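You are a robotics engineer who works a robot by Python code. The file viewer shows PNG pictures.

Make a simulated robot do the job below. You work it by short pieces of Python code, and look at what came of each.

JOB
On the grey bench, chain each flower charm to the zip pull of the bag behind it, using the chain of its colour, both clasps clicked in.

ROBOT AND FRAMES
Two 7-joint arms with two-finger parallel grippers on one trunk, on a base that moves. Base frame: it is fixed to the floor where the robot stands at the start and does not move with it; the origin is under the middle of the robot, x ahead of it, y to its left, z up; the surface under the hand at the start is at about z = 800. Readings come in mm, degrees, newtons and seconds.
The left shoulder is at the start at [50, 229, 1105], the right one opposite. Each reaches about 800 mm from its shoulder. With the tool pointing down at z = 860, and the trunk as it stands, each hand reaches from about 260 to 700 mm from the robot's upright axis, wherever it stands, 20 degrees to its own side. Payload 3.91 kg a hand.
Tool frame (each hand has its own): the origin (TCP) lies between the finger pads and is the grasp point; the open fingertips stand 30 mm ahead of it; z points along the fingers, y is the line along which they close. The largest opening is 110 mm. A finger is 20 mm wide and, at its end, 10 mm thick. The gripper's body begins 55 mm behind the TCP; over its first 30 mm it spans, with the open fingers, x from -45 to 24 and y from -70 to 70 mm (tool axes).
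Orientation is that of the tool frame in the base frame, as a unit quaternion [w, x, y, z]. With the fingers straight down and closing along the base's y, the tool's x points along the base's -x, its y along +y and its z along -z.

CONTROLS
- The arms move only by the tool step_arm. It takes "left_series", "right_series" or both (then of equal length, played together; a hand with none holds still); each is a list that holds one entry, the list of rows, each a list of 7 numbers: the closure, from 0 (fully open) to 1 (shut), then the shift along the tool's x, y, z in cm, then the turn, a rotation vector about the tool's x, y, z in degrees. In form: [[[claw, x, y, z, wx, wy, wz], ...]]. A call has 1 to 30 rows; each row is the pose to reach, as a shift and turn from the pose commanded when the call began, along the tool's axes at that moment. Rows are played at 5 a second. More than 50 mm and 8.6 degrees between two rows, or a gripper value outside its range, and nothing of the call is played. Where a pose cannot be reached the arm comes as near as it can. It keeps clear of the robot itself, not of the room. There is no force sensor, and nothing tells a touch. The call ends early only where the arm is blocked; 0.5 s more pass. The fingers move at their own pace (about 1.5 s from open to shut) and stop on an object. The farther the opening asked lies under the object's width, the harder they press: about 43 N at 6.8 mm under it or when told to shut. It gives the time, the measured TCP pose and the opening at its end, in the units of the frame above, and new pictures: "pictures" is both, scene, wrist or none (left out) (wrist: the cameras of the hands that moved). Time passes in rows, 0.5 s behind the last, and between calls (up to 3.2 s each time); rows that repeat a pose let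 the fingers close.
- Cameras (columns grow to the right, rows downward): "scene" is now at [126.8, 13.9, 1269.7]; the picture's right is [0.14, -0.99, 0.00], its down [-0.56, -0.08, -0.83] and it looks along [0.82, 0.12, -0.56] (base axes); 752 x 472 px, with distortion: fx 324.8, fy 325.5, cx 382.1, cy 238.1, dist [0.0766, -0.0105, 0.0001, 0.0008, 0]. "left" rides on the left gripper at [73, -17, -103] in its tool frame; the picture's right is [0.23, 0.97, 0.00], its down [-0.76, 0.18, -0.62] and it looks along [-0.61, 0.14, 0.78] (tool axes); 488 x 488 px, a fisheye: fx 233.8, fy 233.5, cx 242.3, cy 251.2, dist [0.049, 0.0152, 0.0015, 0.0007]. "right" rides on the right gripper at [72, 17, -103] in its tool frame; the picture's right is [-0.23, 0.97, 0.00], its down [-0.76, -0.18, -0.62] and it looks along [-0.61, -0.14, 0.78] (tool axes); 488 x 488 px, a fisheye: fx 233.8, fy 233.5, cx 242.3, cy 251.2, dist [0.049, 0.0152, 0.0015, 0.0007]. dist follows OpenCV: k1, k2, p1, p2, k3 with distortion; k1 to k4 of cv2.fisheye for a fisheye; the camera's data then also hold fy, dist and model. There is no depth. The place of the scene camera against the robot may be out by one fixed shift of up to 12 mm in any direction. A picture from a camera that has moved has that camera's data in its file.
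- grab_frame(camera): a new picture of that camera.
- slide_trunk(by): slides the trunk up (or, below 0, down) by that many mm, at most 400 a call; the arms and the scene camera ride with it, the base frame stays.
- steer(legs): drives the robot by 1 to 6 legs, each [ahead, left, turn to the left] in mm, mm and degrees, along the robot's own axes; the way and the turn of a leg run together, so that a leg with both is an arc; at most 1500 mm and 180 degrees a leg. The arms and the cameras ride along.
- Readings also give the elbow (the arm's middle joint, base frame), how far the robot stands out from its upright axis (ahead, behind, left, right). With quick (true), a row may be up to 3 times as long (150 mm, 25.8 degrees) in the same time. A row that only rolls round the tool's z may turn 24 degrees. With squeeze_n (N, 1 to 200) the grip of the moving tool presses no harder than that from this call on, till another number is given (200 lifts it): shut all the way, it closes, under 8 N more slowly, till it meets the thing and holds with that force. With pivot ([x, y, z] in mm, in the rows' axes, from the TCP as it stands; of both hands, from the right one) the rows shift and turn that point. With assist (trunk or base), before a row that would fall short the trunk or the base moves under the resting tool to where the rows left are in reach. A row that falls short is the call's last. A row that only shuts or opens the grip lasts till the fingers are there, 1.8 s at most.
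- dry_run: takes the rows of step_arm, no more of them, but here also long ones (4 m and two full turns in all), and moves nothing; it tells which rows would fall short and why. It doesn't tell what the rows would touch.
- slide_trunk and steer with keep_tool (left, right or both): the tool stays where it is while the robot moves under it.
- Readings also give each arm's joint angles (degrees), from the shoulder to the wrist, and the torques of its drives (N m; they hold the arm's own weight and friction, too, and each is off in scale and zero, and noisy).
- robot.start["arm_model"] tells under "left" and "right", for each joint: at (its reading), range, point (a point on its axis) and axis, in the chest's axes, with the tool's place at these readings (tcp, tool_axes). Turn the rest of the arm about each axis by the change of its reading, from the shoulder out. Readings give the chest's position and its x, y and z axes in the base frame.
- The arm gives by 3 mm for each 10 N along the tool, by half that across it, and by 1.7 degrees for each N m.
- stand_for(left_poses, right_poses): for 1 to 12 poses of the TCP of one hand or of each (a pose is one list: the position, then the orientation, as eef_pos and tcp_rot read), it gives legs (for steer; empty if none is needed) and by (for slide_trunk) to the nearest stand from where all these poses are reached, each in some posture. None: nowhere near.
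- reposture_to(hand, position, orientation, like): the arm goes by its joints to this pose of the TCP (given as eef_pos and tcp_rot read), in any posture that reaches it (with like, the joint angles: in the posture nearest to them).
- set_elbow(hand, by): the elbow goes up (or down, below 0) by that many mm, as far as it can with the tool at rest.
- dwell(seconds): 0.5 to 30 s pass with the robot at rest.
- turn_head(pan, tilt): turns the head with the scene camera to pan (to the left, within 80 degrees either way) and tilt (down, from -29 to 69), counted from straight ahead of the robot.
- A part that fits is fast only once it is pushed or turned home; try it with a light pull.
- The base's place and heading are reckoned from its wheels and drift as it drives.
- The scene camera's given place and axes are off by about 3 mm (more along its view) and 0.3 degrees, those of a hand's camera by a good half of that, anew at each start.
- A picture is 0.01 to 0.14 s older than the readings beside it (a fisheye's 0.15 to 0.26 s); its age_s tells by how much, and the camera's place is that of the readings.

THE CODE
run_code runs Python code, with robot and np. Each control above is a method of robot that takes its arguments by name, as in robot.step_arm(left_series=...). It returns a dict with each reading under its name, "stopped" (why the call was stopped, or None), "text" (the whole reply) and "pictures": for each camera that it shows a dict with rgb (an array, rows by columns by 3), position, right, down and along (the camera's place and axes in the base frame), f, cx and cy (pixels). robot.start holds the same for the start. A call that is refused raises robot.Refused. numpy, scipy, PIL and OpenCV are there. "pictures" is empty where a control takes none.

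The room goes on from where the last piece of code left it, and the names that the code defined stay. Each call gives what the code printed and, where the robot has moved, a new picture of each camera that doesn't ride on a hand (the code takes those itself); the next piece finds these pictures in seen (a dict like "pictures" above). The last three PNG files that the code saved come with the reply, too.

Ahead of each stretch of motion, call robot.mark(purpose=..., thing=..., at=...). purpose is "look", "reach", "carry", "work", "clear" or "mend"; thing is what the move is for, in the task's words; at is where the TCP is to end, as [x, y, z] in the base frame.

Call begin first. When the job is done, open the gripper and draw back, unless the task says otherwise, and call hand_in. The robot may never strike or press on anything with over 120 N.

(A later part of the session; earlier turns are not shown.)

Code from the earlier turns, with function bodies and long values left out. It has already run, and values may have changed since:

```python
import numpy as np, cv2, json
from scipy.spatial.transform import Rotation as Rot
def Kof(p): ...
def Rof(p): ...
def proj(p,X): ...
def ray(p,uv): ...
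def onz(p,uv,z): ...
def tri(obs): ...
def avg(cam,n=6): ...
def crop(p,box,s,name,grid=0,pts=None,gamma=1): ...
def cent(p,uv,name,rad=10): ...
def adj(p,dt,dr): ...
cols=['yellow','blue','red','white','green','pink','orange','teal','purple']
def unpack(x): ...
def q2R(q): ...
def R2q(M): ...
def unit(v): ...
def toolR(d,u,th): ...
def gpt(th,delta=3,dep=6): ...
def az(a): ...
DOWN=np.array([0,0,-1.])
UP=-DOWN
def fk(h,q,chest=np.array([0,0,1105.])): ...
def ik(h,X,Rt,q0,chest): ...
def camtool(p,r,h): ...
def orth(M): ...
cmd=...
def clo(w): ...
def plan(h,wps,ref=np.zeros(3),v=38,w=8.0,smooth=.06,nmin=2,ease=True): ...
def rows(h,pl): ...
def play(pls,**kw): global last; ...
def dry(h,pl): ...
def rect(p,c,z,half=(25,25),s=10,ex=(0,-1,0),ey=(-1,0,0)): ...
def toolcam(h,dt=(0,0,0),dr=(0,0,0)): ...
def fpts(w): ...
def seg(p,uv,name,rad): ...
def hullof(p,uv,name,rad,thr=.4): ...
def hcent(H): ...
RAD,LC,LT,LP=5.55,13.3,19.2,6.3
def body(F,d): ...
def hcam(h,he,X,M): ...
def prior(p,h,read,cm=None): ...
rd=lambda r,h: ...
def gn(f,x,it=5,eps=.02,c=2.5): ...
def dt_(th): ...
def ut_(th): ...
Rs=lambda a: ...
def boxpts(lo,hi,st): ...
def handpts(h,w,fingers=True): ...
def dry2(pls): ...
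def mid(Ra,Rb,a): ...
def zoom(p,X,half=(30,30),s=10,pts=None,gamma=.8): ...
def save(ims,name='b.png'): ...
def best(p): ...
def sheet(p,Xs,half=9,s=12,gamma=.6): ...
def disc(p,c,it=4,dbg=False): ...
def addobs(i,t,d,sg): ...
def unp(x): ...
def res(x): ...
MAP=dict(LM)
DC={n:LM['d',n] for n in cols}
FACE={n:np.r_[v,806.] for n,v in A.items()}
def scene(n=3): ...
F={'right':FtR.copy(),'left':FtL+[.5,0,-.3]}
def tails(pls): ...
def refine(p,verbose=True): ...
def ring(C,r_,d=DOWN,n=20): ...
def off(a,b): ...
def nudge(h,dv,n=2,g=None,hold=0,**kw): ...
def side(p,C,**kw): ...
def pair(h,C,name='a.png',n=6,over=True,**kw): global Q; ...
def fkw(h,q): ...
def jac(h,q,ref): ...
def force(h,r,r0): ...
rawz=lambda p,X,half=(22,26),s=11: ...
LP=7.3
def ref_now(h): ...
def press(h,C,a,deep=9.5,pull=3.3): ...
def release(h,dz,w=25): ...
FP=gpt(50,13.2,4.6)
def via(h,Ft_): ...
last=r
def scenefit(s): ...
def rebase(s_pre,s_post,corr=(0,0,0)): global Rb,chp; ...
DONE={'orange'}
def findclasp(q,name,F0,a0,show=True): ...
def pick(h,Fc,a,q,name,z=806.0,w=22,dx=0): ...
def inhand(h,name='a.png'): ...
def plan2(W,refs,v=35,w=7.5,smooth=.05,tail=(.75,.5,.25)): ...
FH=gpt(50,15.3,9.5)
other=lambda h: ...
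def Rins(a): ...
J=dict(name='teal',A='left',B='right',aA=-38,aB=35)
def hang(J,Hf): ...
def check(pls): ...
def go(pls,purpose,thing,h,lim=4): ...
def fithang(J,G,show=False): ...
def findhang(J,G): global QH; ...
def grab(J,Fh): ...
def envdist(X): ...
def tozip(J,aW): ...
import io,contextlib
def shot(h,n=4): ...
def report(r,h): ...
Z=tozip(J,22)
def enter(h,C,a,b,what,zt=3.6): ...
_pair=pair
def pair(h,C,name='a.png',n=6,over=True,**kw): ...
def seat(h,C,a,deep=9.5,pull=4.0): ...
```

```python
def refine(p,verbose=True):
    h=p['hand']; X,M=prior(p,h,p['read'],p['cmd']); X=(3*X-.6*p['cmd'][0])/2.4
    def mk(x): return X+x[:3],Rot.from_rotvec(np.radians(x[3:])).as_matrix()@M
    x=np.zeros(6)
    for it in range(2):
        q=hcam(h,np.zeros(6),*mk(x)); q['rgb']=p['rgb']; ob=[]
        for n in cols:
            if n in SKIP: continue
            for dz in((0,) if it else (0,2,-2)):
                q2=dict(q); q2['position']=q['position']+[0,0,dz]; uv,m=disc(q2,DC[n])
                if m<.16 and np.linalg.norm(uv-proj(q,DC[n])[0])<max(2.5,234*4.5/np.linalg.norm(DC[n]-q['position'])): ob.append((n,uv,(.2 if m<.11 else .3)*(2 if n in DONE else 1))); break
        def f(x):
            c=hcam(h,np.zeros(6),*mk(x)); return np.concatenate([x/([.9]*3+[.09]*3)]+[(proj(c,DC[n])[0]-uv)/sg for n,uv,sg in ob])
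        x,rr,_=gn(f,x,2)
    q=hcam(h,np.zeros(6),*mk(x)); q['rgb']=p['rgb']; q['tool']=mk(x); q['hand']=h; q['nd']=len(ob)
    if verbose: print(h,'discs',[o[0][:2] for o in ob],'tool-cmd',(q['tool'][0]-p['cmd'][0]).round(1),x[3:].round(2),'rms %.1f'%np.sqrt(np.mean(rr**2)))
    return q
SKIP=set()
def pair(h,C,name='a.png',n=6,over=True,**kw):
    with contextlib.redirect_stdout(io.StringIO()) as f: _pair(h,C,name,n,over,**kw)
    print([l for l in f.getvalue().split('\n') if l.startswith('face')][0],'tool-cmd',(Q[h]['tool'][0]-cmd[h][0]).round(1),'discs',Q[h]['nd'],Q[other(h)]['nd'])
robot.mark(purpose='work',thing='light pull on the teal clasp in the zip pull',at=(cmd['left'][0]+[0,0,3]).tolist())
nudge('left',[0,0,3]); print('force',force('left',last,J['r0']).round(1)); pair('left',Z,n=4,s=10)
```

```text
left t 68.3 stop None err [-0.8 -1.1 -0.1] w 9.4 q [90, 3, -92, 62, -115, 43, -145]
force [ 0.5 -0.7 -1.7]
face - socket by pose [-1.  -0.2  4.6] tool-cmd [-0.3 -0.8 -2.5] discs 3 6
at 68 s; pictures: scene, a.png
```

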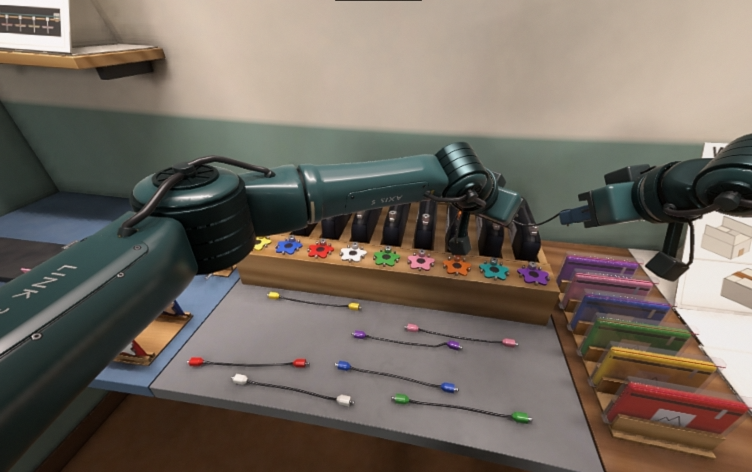

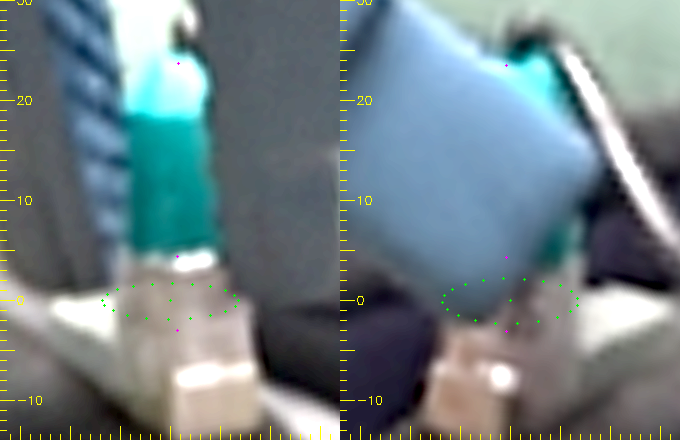

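```python
def letgo(h,C,what,zt=1.3,w=25):
    robot.mark(purpose='clear',thing=J['name']+' clasp in the '+what,at=(cmd[h][0]-cmd[h][1][:,2]*30).tolist())
    release(h,(ref_now(h)-C)[2]-zt,w)
def tocharm(J,aC,aO=None):
    A_,B_=J['A'],J['B']; sg=1 if B_=='left' else -1; C=MAP['c',J['name']]; a0=ref_now(A_); b0=ref_now(B_); RA=cmd[A_][1]; RB0=cmd[B_][1]; RB=Rins(aC); J['aC']=aC
    RO=RA if aO is None else Rins(aO); O=C+[-18,-95*sg,55]
    W={A_:[(a0-RA[:,2]*30,RA,clo(26)),(a0+[-52,-60*sg,22],mid(RA,RO,.6),clo(30)),(O,RO,clo(30)),(O,RO,clo(30))],
       B_:[(b0+[0,-8*sg,-2],mid(RB0,RB,.2),1),(C+[0,45*sg,72],mid(RB0,RB,.75),1),(C+[0,0,42],RB,1),(C+[0,0,LP+4],RB,1)]}
    pls=plan2(W,F,v=24,w=6,tail=(.6,.35,.15)); r=go(pls,'carry',J['name']+' chain, second clasp to the flower charm',B_); J['r0']=r
    pair(B_,C); print('ex',np.round(Q['ex'],2)[:,:2].tolist()); return C
letgo('left',Z,'zip pull',1.8)
C=tocharm(J,33)
```

```text
left t 69.0 stop None err [-0.3 -0.6  0.3] w 24.4 q [90, 3, -93, 62, -115, 43, -145]
clear: {'rblock': (22.1, 9), 'rbags': (11.3, 9), 'rside': (33.9, 9), 'rdone': (39.3, 9), 'lbags': (7.1, 0), 'ldone': (17.1, 2), 'hands': (53.7, 2)}
10 rows: every row is in reach
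left t 71.8 stop None err [-0.3 -3.4 -0.4] w 29.5 q [91, 26, -94, 95, -124, 47, -132]
right t 71.8 stop None err [-0.3  0.2 -0.6] w 13.4 q [89, 44, -98, 96, -118, 36, -146]
face - socket by pose [-1.5 -0.1 13.5] tool-cmd [-1.5 -0.1  2.1] discs 5 5
ex [[0.44, -0.9], [-0.74, -0.67]]
at 72 s; pictures: scene, a.png
```

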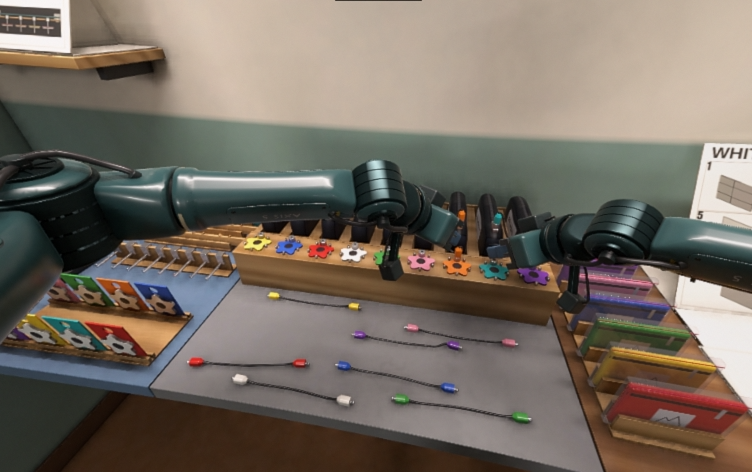

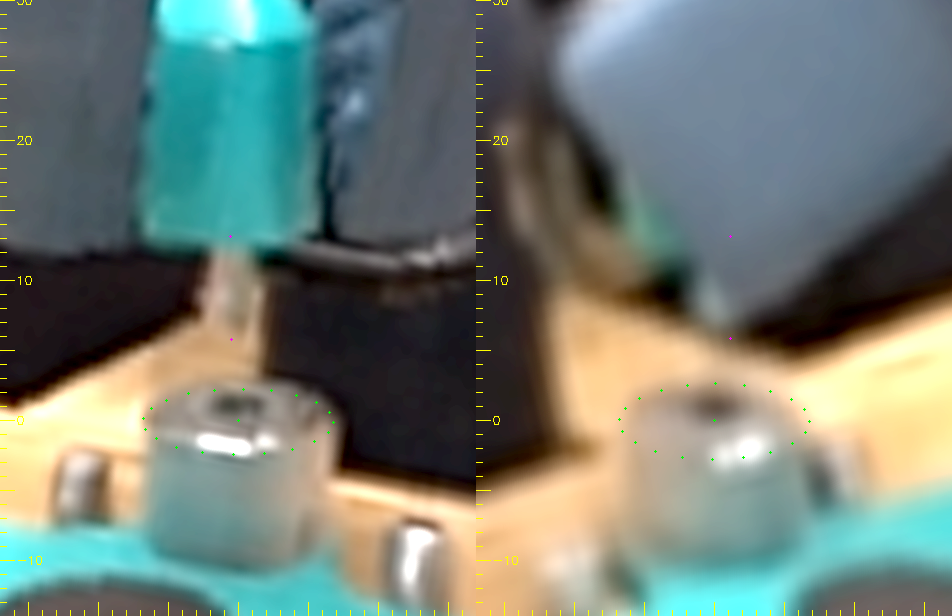

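```python
enter('right',C,-.6,.3,'flower charm')
```

```text
e [-0.7  0.3  0. ] corr [-0.1 -0.4 -0. ] dz -7.7
right t 72.9 stop None err [-0.3 -0.   2.8] w 9.4 q [89, 44, -98, 96, -117, 35, -146]
force [-3.  -1.5  4.9]
face - socket by pose [-2.5 -1.8  6.3] tool-cmd [-2.4 -1.4  2.8] discs 4 5
at 73 s; pictures: scene, a.png
```

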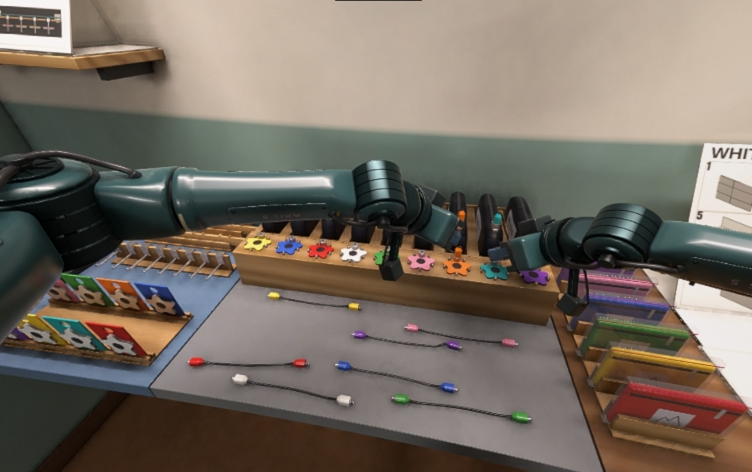

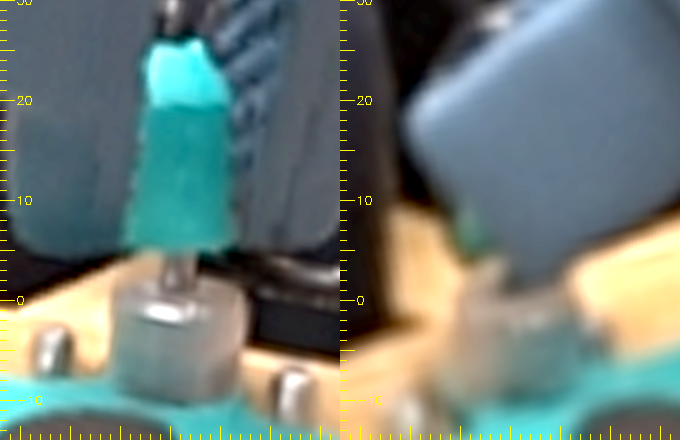

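```python
SKIP={'teal'}
seat('right',C,J['aC'],pull=3.8)
```

```text
right t 75.6 stop None err [-0.6  0.3  0.5] w 9.4 q [88, 44, -99, 96, -118, 35, -146]
force [ 3.   1.3 -2.3]
face - socket by pose [-1.9 -0.1  2.6] tool-cmd [-1.7  0.3 -1.2] discs 3 4
at 76 s; pictures: scene, a.png
```

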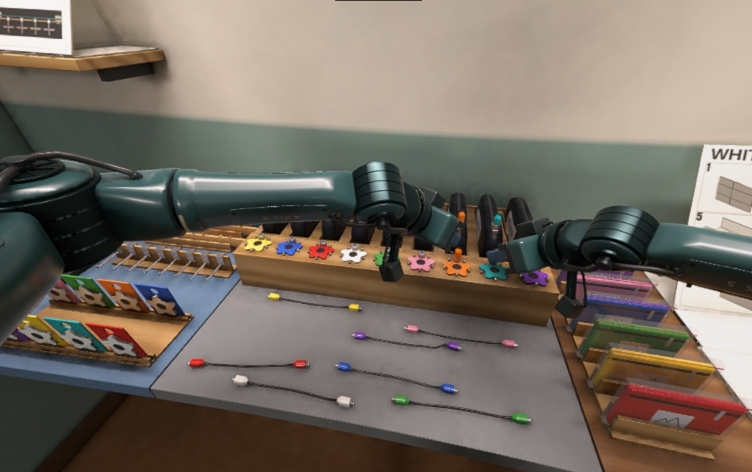

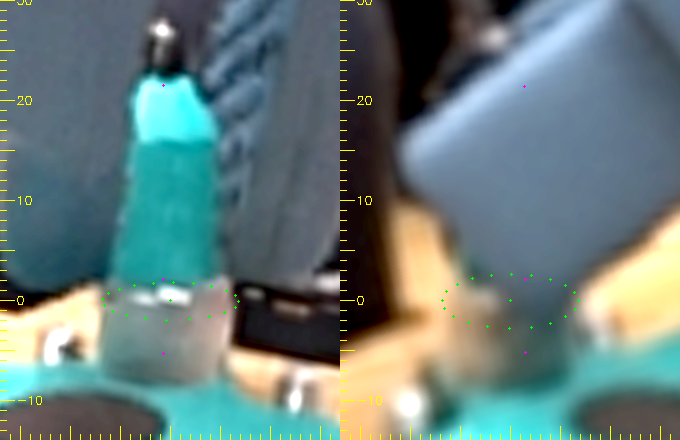

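```python
letgo('right',C,'flower charm',1.3); DONE.add('teal')
F['right']=FP.copy(); F['left']=FH.copy()
a0=ref_now('right'); b0=ref_now('left'); R0=cmd['right'][1]; Rl=cmd['left'][1]; Rp=toolR(az(90),UP,50); T_=np.array([578.6,14,841])
Wl=np.array([600,125,925]); RWl=Rins(-30)
W={'right':[(a0-R0[:,2]*38,R0,clo(28)),((630,-170,955),mid(R0,Rp,.3),clo(30)),(T_+[5,-45,50],mid(R0,Rp,.82),clo(30)),(T_,Rp,clo(30))],
   'left':[(b0+[-20,35,10],Rl,clo(30)),((630,30,965),mid(Rl,RWl,.5),clo(32)),(Wl+[0,0,10],RWl,clo(32)),(Wl,RWl,clo(32))]}
pls=plan2(W,F,v=36,w=8,tail=(.6,.25))
_d=DONE; DONE=DONE-{'teal'}; r=go(pls,'reach','purple chain, first clasp','right'); DONE=_d
h='right'; q=best(shot(h,3)); print('tool-cmd',(q['tool'][0]-cmd[h][0]).round(1))
Fc,a=findclasp(q,'purple',FACE['purpleL'],90)
```

```text
right t 76.3 stop None err [-0.9  0.4  0. ] w 24.4 q [88, 44, -99, 96, -118, 35, -146]
clear: {'rbench': (36.4, 19), 'rblock': (22.2, 0), 'rbags': (17.7, 0), 'rside': (32.6, 0), 'rdone': (40.6, 0), 'hands': (78.6, 0)}
20 rows: every row is in reach
right t 80.8 stop None err [ 0.4 -2.4  0.7] w 29.6 q [74, 15, -85, 80, -85, 53, -34]
left t 80.8 stop None err [-0.8 -1.2  0.8] w 31.6 q [89, 74, -96, 122, -118, 38, -149]
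tool-cmd [-0.4 -1.1  1.3]
purple face [577.9  16.9 805.5] az 89.9 bias -0.09 rms 0.42 vs map [-0.1  2.5 -0.5]
at 81 s; pictures: scene, a.png
```

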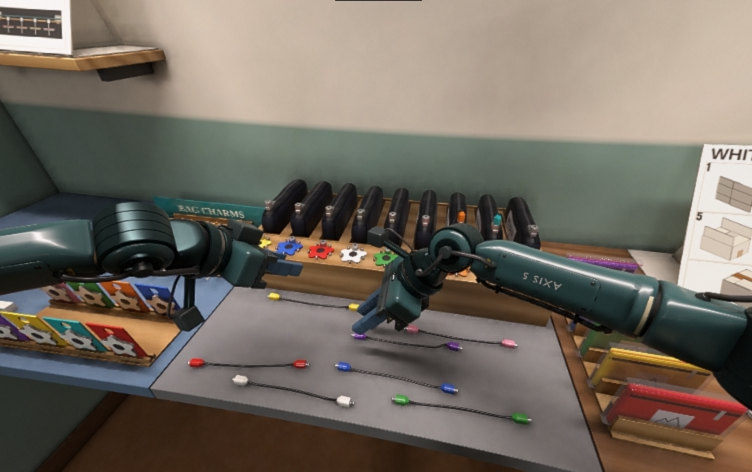

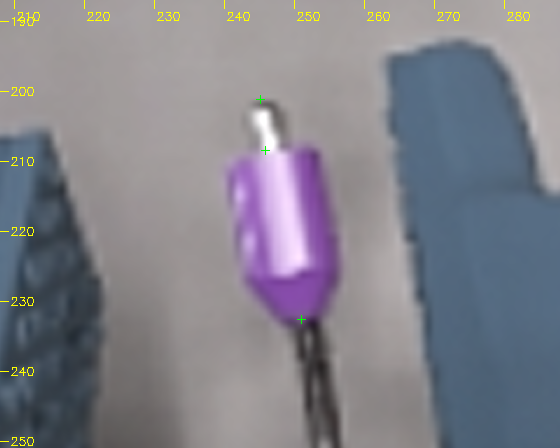

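```python
_=pick('right',Fc+[0,-1,0],90,q,'purple')
```

```text
clear: {'rbench': (1.4, 4), 'rblock': (21.8, 3), 'hands': (88.3, 4)}
right t 82.6 stop None err [-1.4  0.2  0.6] w 9.4 q [70, 14, -86, 77, -86, 51, -36]
at 83 s; pictures: scene, a.png
```

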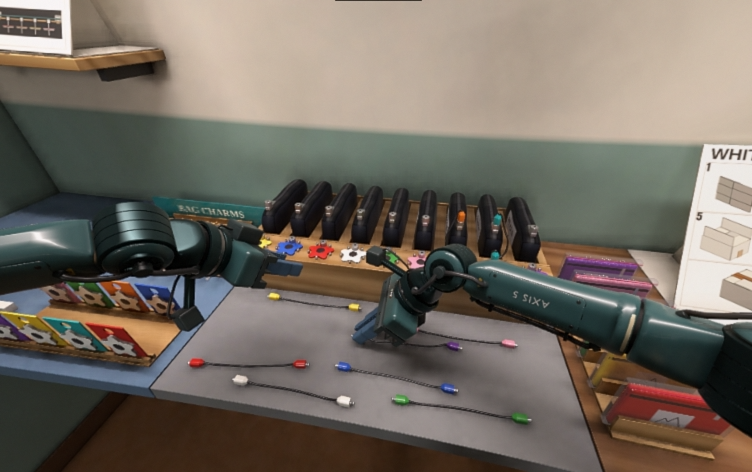

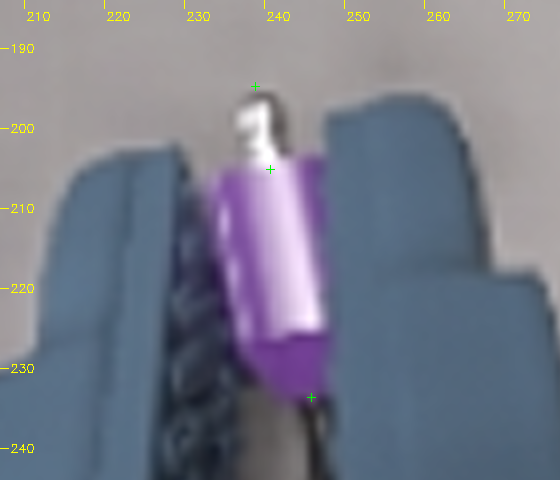

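```python
J=dict(name='purple',A='right',B='left',aA=28,aB=-45,aZ=20)
Hf=np.array([608,-170,995.]); G=hang(J,Hf); RA=Rins(J['aA']); RB=Rins(J['aB']); pg=G-az(J['aB'])*45+[0,0,3]
R0=cmd['right'][1]; b0=ref_now('left'); Rb0=cmd['left'][1]
W={'right':[((577,10,840),mid(R0,RA,.08),1),((575,-35,915),mid(R0,RA,.42),1),((578,-95,980),mid(R0,RA,.75),1),((595,-145,995),mid(R0,RA,.94),1),(Hf,RA,1)],
   'left':[(b0,Rb0,clo(32)),((590,100,915),mid(Rb0,RB,.3),clo(32)),((575,10,890),mid(Rb0,RB,.7),clo(32)),(pg+[-8,45,10],RB,clo(32)),(pg,RB,clo(32))]}
pls=plan2(W,F,v=34,w=8); r=go(pls,'carry','purple chain up to the other hand','right')
```

```text
clear: {'rbench': (13.3, 0), 'rblock': (21.9, 0), 'hands': (68.7, 19)}
20 rows: every row is in reach
right t 87.0 stop None err [-0.9  2.8  2. ] w 9.4 q [106, 44, -101, 121, -123, 54, -116]
left t 87.0 stop None err [-0.9 -0.7 -2.4] w 31.6 q [78, 32, -95, 113, -143, 48, -125]
at 87 s; pictures: scene
```

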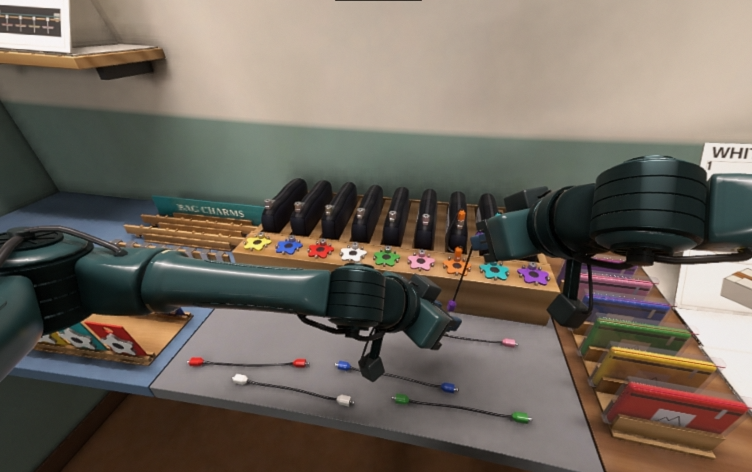

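```python
Fh=findhang(J,G)
```

```text
right discs ['wh', 'gr', 'pi', 'or', 'pu'] tool-cmd [0.  1.2 1.6] [-0.01 -0.   -0.02] rms 0.3
hanging face [ 614.  -161.8  861.7] vs guess [-0.8  4.6  1.2] bias [-0.19  0.03] rms 0.95
at 91 s; pictures: a.png
```

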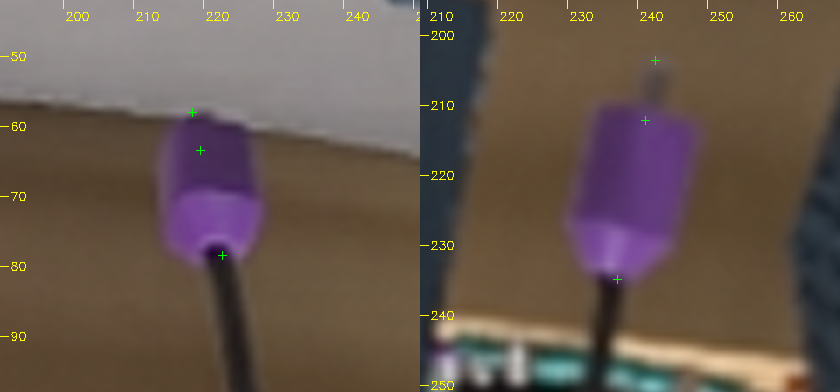

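```python
FH=gpt(50,15.8,8.3); _=grab(J,Fh)
```

```text
clear: {'lblock': (20.5, 3), 'hands': (36.1, 3)}
5 rows: every row is in reach
left t 96.5 stop None err [-0.6  0.5 -0.6] w 9.6 q [79, 26, -95, 104, -140, 45, -128]
at 97 s; pictures: scene, a.png
```

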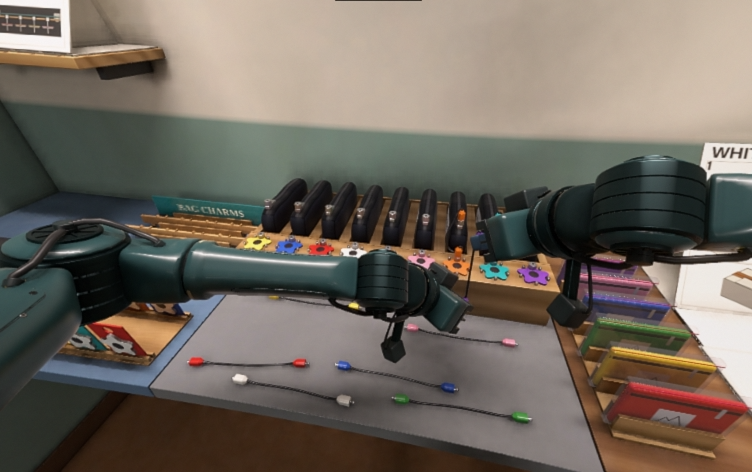

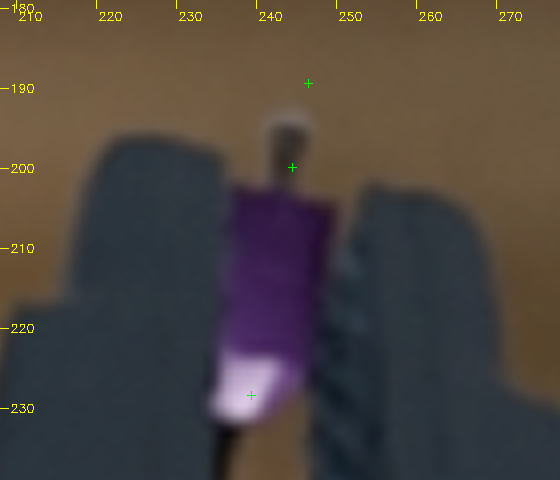

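```python
F['left']=gpt(50,13.7,8.3); SKIP=set(); DC['teal']=DC['teal']+[-.7,0,0]
Z=tozip(J,-43); print(np.round(Q['ex'],2)[:,:2].tolist())
```

```text
tail gap [123, 114, 107, 103, 103, 106, 106, 106, 107, 109, 110, 111]
clear: {'rbags': (8.6, 11), 'rdone': (41.3, 10), 'lblock': (25.4, 0), 'hands': (41.8, 0)}
12 rows: every row is in reach
right t 99.6 stop None err [-1.5  2.4  2.4] w 9.4 q [100, 45, -106, 90, -112, 38, -140]
left t 99.6 stop None err [ 0.4 -1.  -0.6] w 9.6 q [93, 15, -91, 80, -112, 45, -147]
face - socket by pose [-1.9  0.6 12.7] tool-cmd [-1.9  0.6  0.9] discs 4 4
[[0.23, -0.97], [-0.73, -0.68]]
at 100 s; pictures: scene, a.png
```

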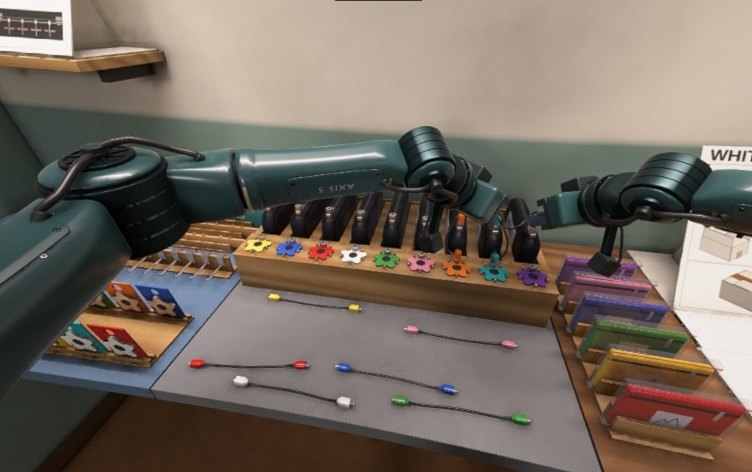

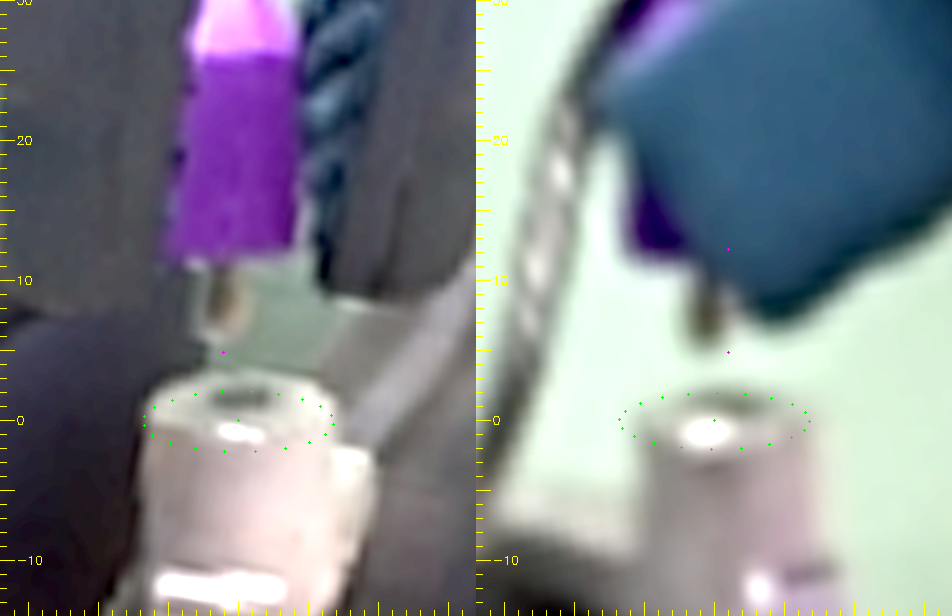

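```python
BIAS={'right':np.array([-1.5,0,0.]),'left':np.array([-.8,-.8,0])}
def enter(h,C,a,b,what,zt=3.6):
    e=off(a,b); o=Q[h]['tool'][0]-cmd[h][0]-BIAS[h]; o[2]=0; c=-(e-.5*o); dz=zt-(ref_now(h)-C)[2]; print('e',e.round(1),'corr',c.round(1),'dz %.1f'%dz)
    robot.mark(purpose='work',thing='click the %s clasp into the %s'%(J['name'],what),at=(cmd[h][0]+c+[0,0,dz-zt]).tolist())
    nudge(h,[c+[0,0,dz*k] for k in(.15,.5,.8,1)]); print('force',force(h,last,J['r0']).round(1)); pair(h,C,over=False,n=4,s=10)
enter('right',Z,-1.15,-1.15,'zip pull')
```

```text
e [0.4 1.3 0. ] corr [-0.6 -1.  -0. ] dz -8.2
right t 100.7 stop None err [-1.2 -0.1  3.5] w 9.4 q [99, 45, -106, 90, -114, 37, -139]
force [0.4 1.  2.6]
face - socket by pose [-2.4 -1.1  6.5] tool-cmd [-1.9 -0.2  2.8] discs 4 4
at 101 s; pictures: scene, a.png
```

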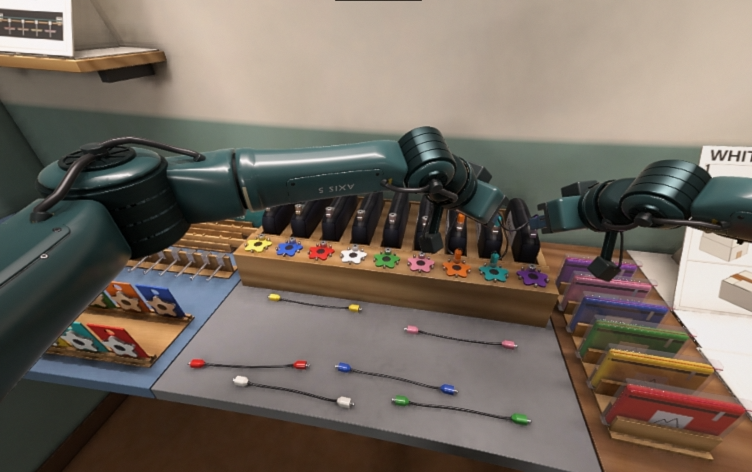

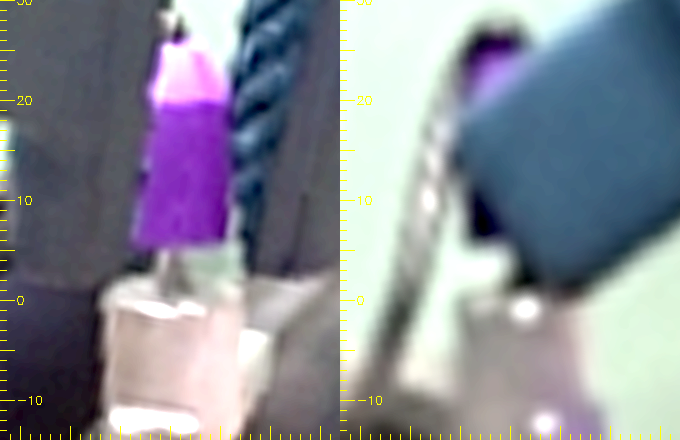

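```python
seat('right',Z,J['aZ'],deep=10,pull=5.5)
```

```text
right t 103.2 stop None err [ 0.9 -1.9 -1.9] w 9.4 q [99, 45, -106, 90, -113, 37, -140]
force [ 2.5  2.  -3.5]
face - socket by pose [-1.7 -2.1  2.3] tool-cmd [-1.  -1.2 -3.2] discs 4 4
at 103 s; pictures: scene, a.png
```

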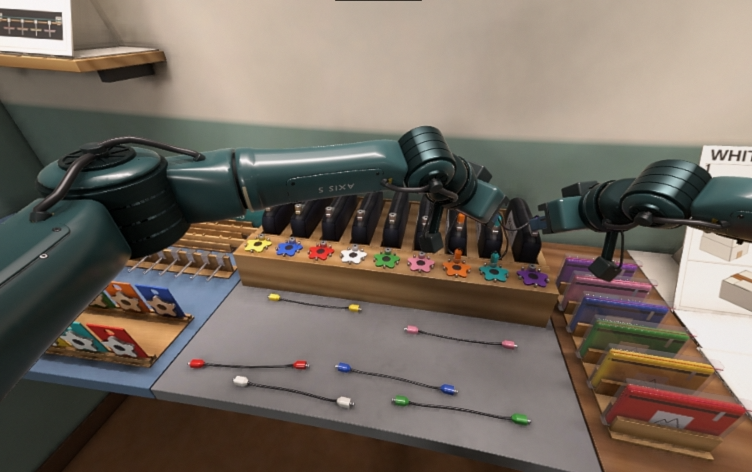

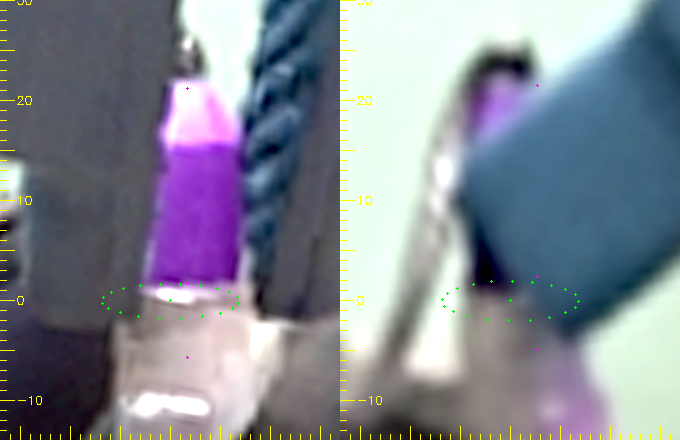

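```python
letgo('right',Z,'zip pull',2.0); C=tocharm(J,-45)
```

```text
right t 103.9 stop None err [-0.6 -0.9 -0.2] w 24.4 q [99, 45, -106, 90, -114, 37, -140]
clear: {'rbags': (15.0, 0), 'rdone': (40.9, 0), 'lblock': (20.5, 9), 'lbags': (11.4, 7), 'lside': (39.1, 9), 'ldone': (22.4, 9), 'hands': (52.6, 5)}
10 rows: every row is in reach
right t 107.0 stop None err [-0.   0.1  0.4] w 29.4 q [101, 66, -106, 104, -109, 36, -150]
left t 107.0 stop None err [-0.4 -1.3 -0.7] w 9.6 q [85, -3, -95, 62, -118, 39, -146]
face - socket by pose [-0.9 -1.   9.9] tool-cmd [-0.9 -1.  -1.3] discs 1 5
ex [[-0.62, -0.79], [0.62, -0.79]]
at 107 s; pictures: scene, a.png
```

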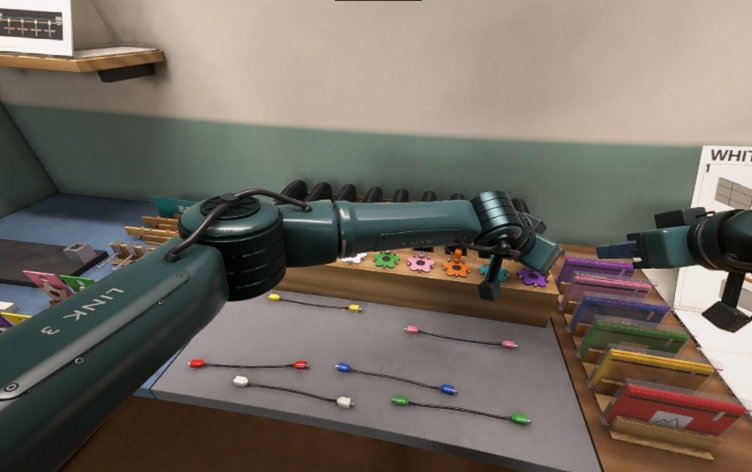

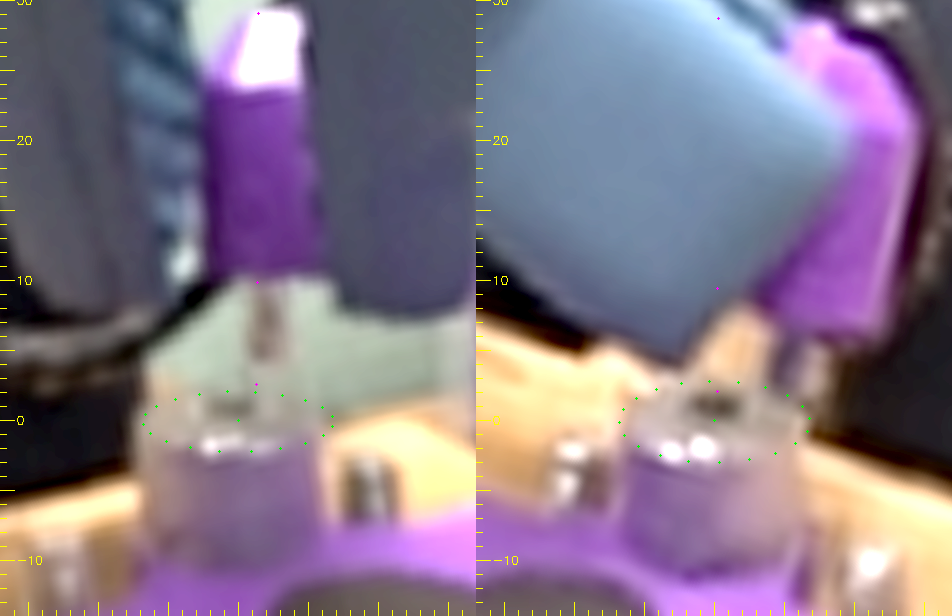

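```python
def sidepx(k,C,px,s=14,half=(17,22),up=8):
    p=Q[k]; d=C-p['position']; d[2]=0; d=unit(d); ex=np.array([d[1],-d[0],0]); return proj(p,C+[0,0,up]+(px[0]/s-half[0])*ex+(px[1]/s-half[1])*DOWN)[0]
def tri2(h,C,a,b):
    o=other(h); return tri([(Q[h],sidepx(h,C,a)),(Q[o],sidepx(o,C,(b[0]-476,b[1])))])
h='left'; X,M=Q[h]['tool']
Sk,e=tri2(h,C,(231,412),(712,410)); print('socket',(Sk-C).round(1),e)
Fa,e=tri2(h,C,(266,264),(803,305)); print('face',(Fa-C).round(1),e,'tool',(M.T@(Fa-X)).round(1),F[h].round(1))
Ta,e=tri2(h,C,(268,10),(845,35)); print('tail',(Ta-C).round(1),e,'tool',(M.T@(Ta-X)).round(1)); dd=M.T@unit(Fa-Ta); print(dd,np.degrees(np.arctan2(dd[0],dd[2])),np.linalg.norm(Fa-Ta))
def clasp_over(Fw,d,M):
    y=M[:,1]; u=np.cross(y,d); pts=[]
    for a in np.linspace(0,LC,7):
        for sy,su in((5.5,3.6),(3.6,5.5),(-3.6,5.5),(-5.5,3.6),(-5.5,-3.6),(-3.6,-5.5),(3.6,-5.5),(5.5,-3.6)): pts.append(Fw-a*d+sy*y+su*u)
    return np.array(pts+[Fw+LP*d,Fw-LT*d])
ims=[side(Q[k],C,over=[(clasp_over(Fa,M@dt_(59.5),M),(0,255,0))],half=(20,22),s=14)[0] for k in('left','right')]; save(ims,'a.png')
```

```text
socket [0.3 0.4 0.5] [array([-0., -0.]), array([0., 0.])]
face [ 3.4 -5.5  9.1] [array([-0.1, -0.8]), array([0.1, 0.6])] tool [ 2.4 -0.2 37.7] [ 5.8  0.  32.4]
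tail [ 5.7 -7.5 27.9] [array([-0. , -0.5]), array([0.1, 0.4])] tool [-13.9   0.2  27.9]
[ 0.857 -0.019  0.515] 58.96810803330538 19.003123377182764
at 107 s; pictures: a.png
```

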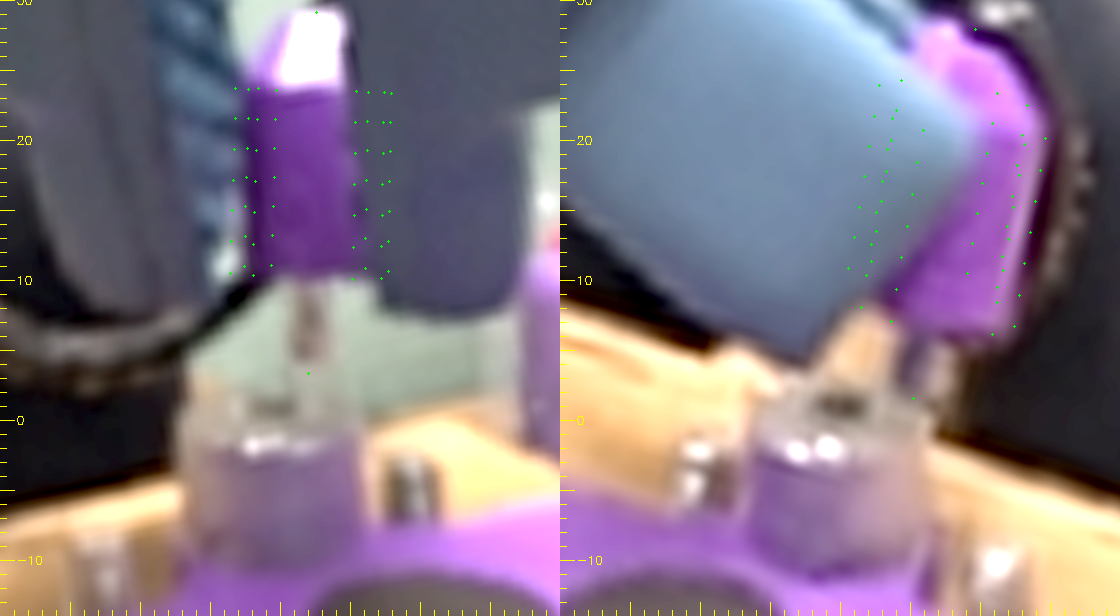

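```python
F['left']=np.array([2.4,0,37.7]); TH={'left':59,'right':50}
def _pair(h,C,name='a.png',n=6,over=True,**kw):
    global Q
    o=other(h); Q={k:refine(shot(k,n)) for k in(h,o)}
    X,M=Q[h]['tool']; Fw=X+M@F[h]; d=M@dt_(TH[h]); print('face - socket by pose',(Fw-C).round(1))
    ov=[(ring(C,6.8),(0,255,0)),([C],(0,255,0)),([Fw,Fw+LP*d,Fw-LT*d],(255,0,255))] if over else ()
    ims=[side(Q[k],C,over=ov,**kw) for k in(h,o)]; save([i[0] for i in ims],name); Q['ex']=[i[1] for i in ims]
R59=toolR(DOWN,-az(-45),59); T_=C+[0,0,LP+4]-BIAS['left']
pls=plan2({'left':[(ref_now('left')*.5+T_*.5+[0,0,2],mid(cmd['left'][1],R59,.5),1),(T_,R59,1)]},F,v=8,w=4,tail=(.5,.2))
J['r0']=go(pls,'carry','purple clasp upright over the flower charm','left'); pair('left',C); print(np.round(Q['ex'],2)[:,:2].tolist())
```

```text
clear: {'lblock': (19.5, 3), 'lbags': (12.7, 0), 'lside': (40.9, 0), 'ldone': (17.5, 3), 'hands': (65.5, 0)}
4 rows: every row is in reach
left t 108.2 stop None err [-1.3 -1.5 -0.8] w 9.6 q [81, 3, -94, 71, -137, 33, -132]
face - socket by pose [ 0.1 -1.1 10.5] tool-cmd [-0.7 -2.  -0.7] discs 0 2
[[-0.63, -0.78], [0.62, -0.79]]
at 108 s; pictures: scene, a.png
```

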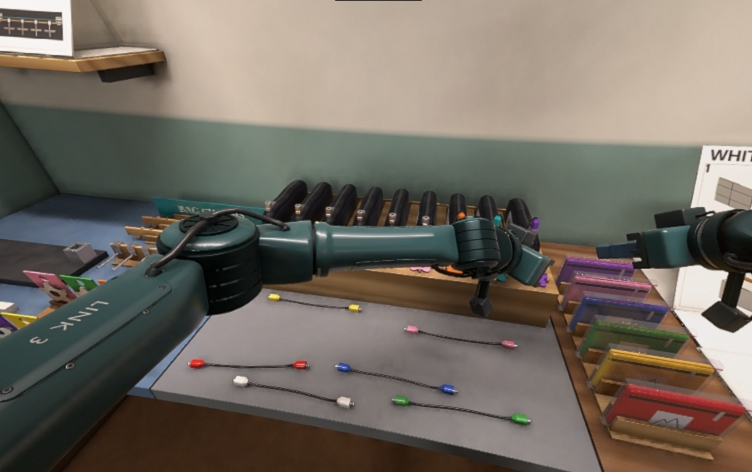

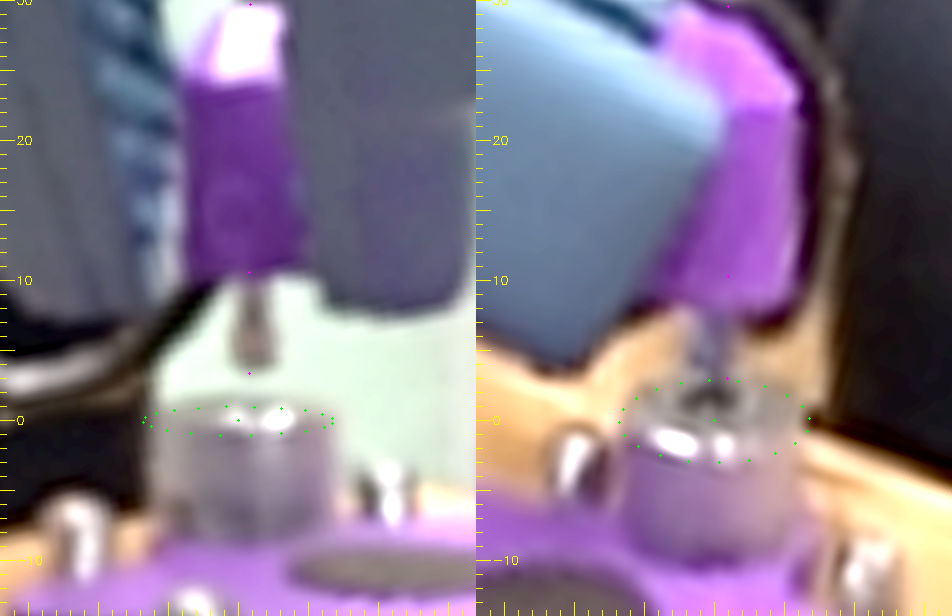

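```python
enter('left',C,.5,.15,'flower charm',zt=4.2)
```

```text
e [-0.3 -0.4  0. ] corr [ 0.3 -0.2 -0. ] dz -7.1
left t 109.3 stop None err [-1.  -0.6  1.3] w 9.6 q [81, 3, -94, 71, -138, 33, -132]
force [ 0.7 -1.3  3.8]
face - socket by pose [ 0.5 -0.4  5.5] tool-cmd [-0.7 -1.   1.2] discs 0 3
at 109 s; pictures: scene, a.png
```

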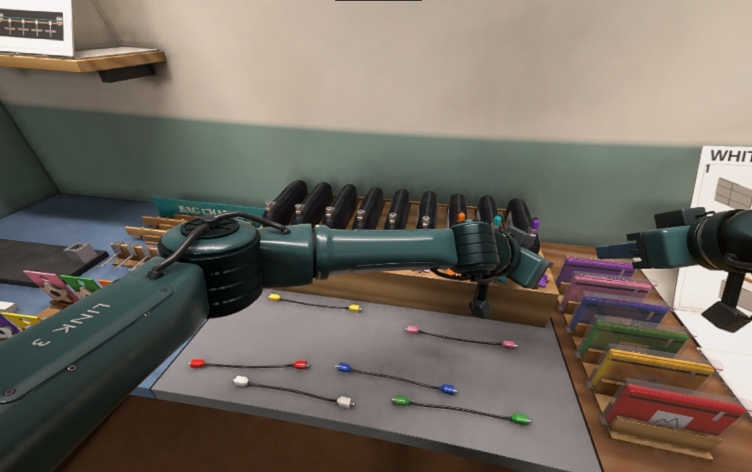

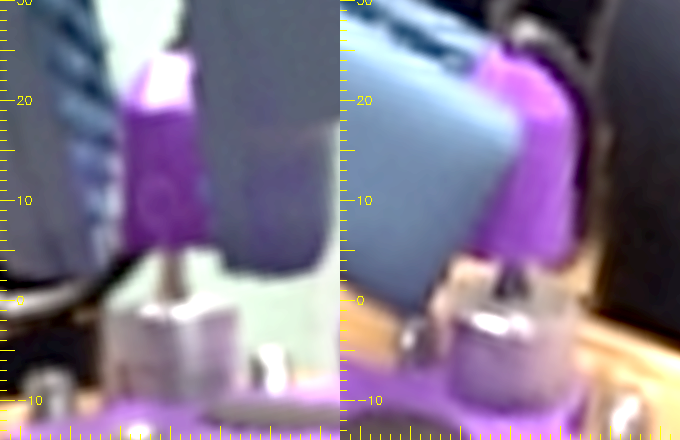

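```python
SKIP={'purple'}; seat('left',C,J['aC'],deep=9.5,pull=4.0)
```

```text
left t 111.5 stop None err [-0.6  0.8 -2.6] w 9.6 q [80, 3, -94, 70, -138, 32, -132]
force [ 2.  -4.3 -1.3]
face - socket by pose [1.  0.7 1.7] tool-cmd [-0.2 -0.  -2.3] discs 0 2
at 112 s; pictures: scene, a.png
```

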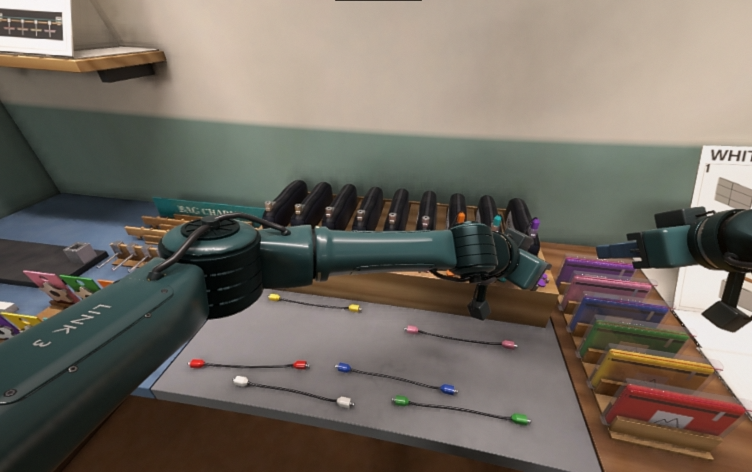

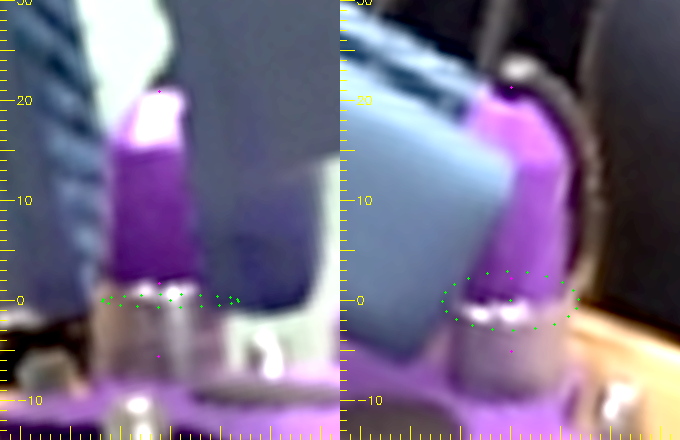

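```python
robot.mark(purpose='work',thing='light pull on the purple clasp in the flower charm',at=(cmd['left'][0]+[0,0,2.5]).tolist())
nudge('left',[0,0,2.5]); pair('left',C,n=4,s=10)
```

```text
left t 112.4 stop None err [-0.2  0.4 -1.4] w 9.6 q [81, 2, -94, 70, -138, 33, -132]
face - socket by pose [1.6 0.  5. ] tool-cmd [ 0.4 -0.6 -1.5] discs 0 2
at 112 s; pictures: scene, a.png
```

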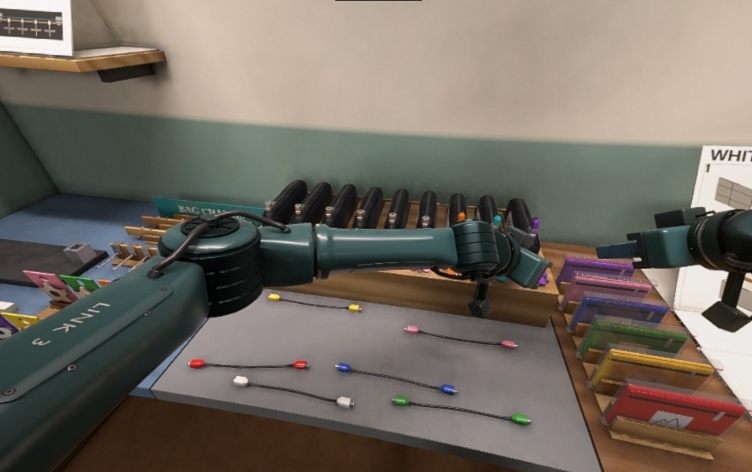

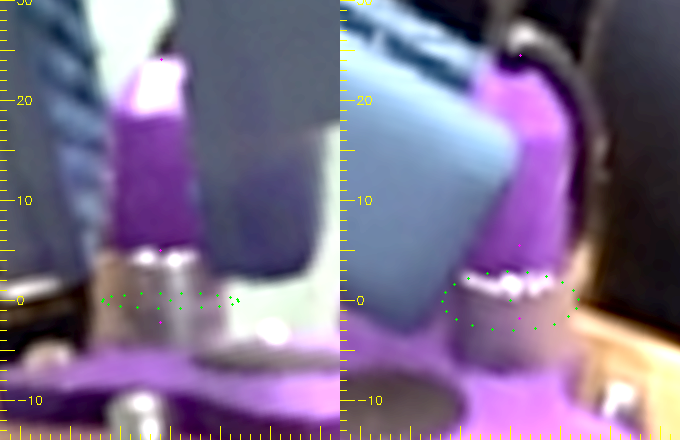

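```python
letgo('left',C,'flower charm',2.0); TH['left']=50
def _env(X):
    xr=X[:,0]-.0403*(X[:,1]+26)
    def bd(lo,hi):
        Q_=np.c_[xr,X[:,1:]]; d=np.maximum(np.array(lo)-Q_,Q_-np.array(hi)); return np.linalg.norm(np.maximum(d,0),axis=1)+np.minimum(d.max(1),0)
    return {'bench':(X[:,2]-800).min(),'block':min(bd([665.3,-324,800],[900,273,886]).min(),bd([672,-324,800],[900,273,893]).min()),'bags':min(bd([746,-305,800],[900,250,935]).min(),bd([780,-305,800],[900,250,955]).min()),
            'side':min(bd([430,-600,800],[800,-335,895]).min(),bd([470,310,800],[800,700,880]).min())}
F['left']=FP.copy(); F['right']=FH.copy()
a0=ref_now('left'); R0=cmd['left'][1]; Rp=toolR(az(-90),UP,50); T_=np.array([591,-256,841])
W={'left':[(a0-R0[:,2]*30+[0,0,12],R0,clo(30)),((625,-245,955),mid(R0,Rp,.35),clo(34)),(T_+[-6,0,55],mid(R0,Rp,.85),clo(38)),(T_,Rp,clo(38))]}
pls=plan2(W,F,v=36,w=8,tail=(.6,.25))
r=go(pls,'reach','pink chain, first clasp','left'); DONE.add('purple'); SKIP=set()
h='left'; q=best(shot(h,3)); print('tool-cmd',(q['tool'][0]-cmd[h][0]).round(1))
Fc,a=findclasp(q,'pink',FACE['pinkR'],-90)
save([crop(q,(60,60,430,300),2,None,pts=proj(q,[(665.6+.0403*(y+26),y,z) for y in range(-320,-100,30) for z in(801,886)]))],'b.png')
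```

```text
left t 113.0 stop None err [-0.5  1.5 -2.7] w 24.8 q [80, 2, -94, 70, -138, 32, -132]
clear: {'lbench': (36.4, 20), 'lblock': (10.5, 20), 'lbags': (22.3, 0), 'ldone': (10.7, 0), 'hands': (69.4, 0)}
21 rows: every row is in reach
left t 117.7 stop None err [ 0.6 -0.7 -2.1] w 37.0 q [61, 4, -63, 70, -104, 67, -36]
tool-cmd [ 0.6 -1.1 -1.8]
pink face [ 600.8 -255.8  805.5] az -91.7 bias -0.22 rms 0.59 vs map [ 0.7  0.3 -0.5]
at 118 s; pictures: scene, a.png, b.png
```

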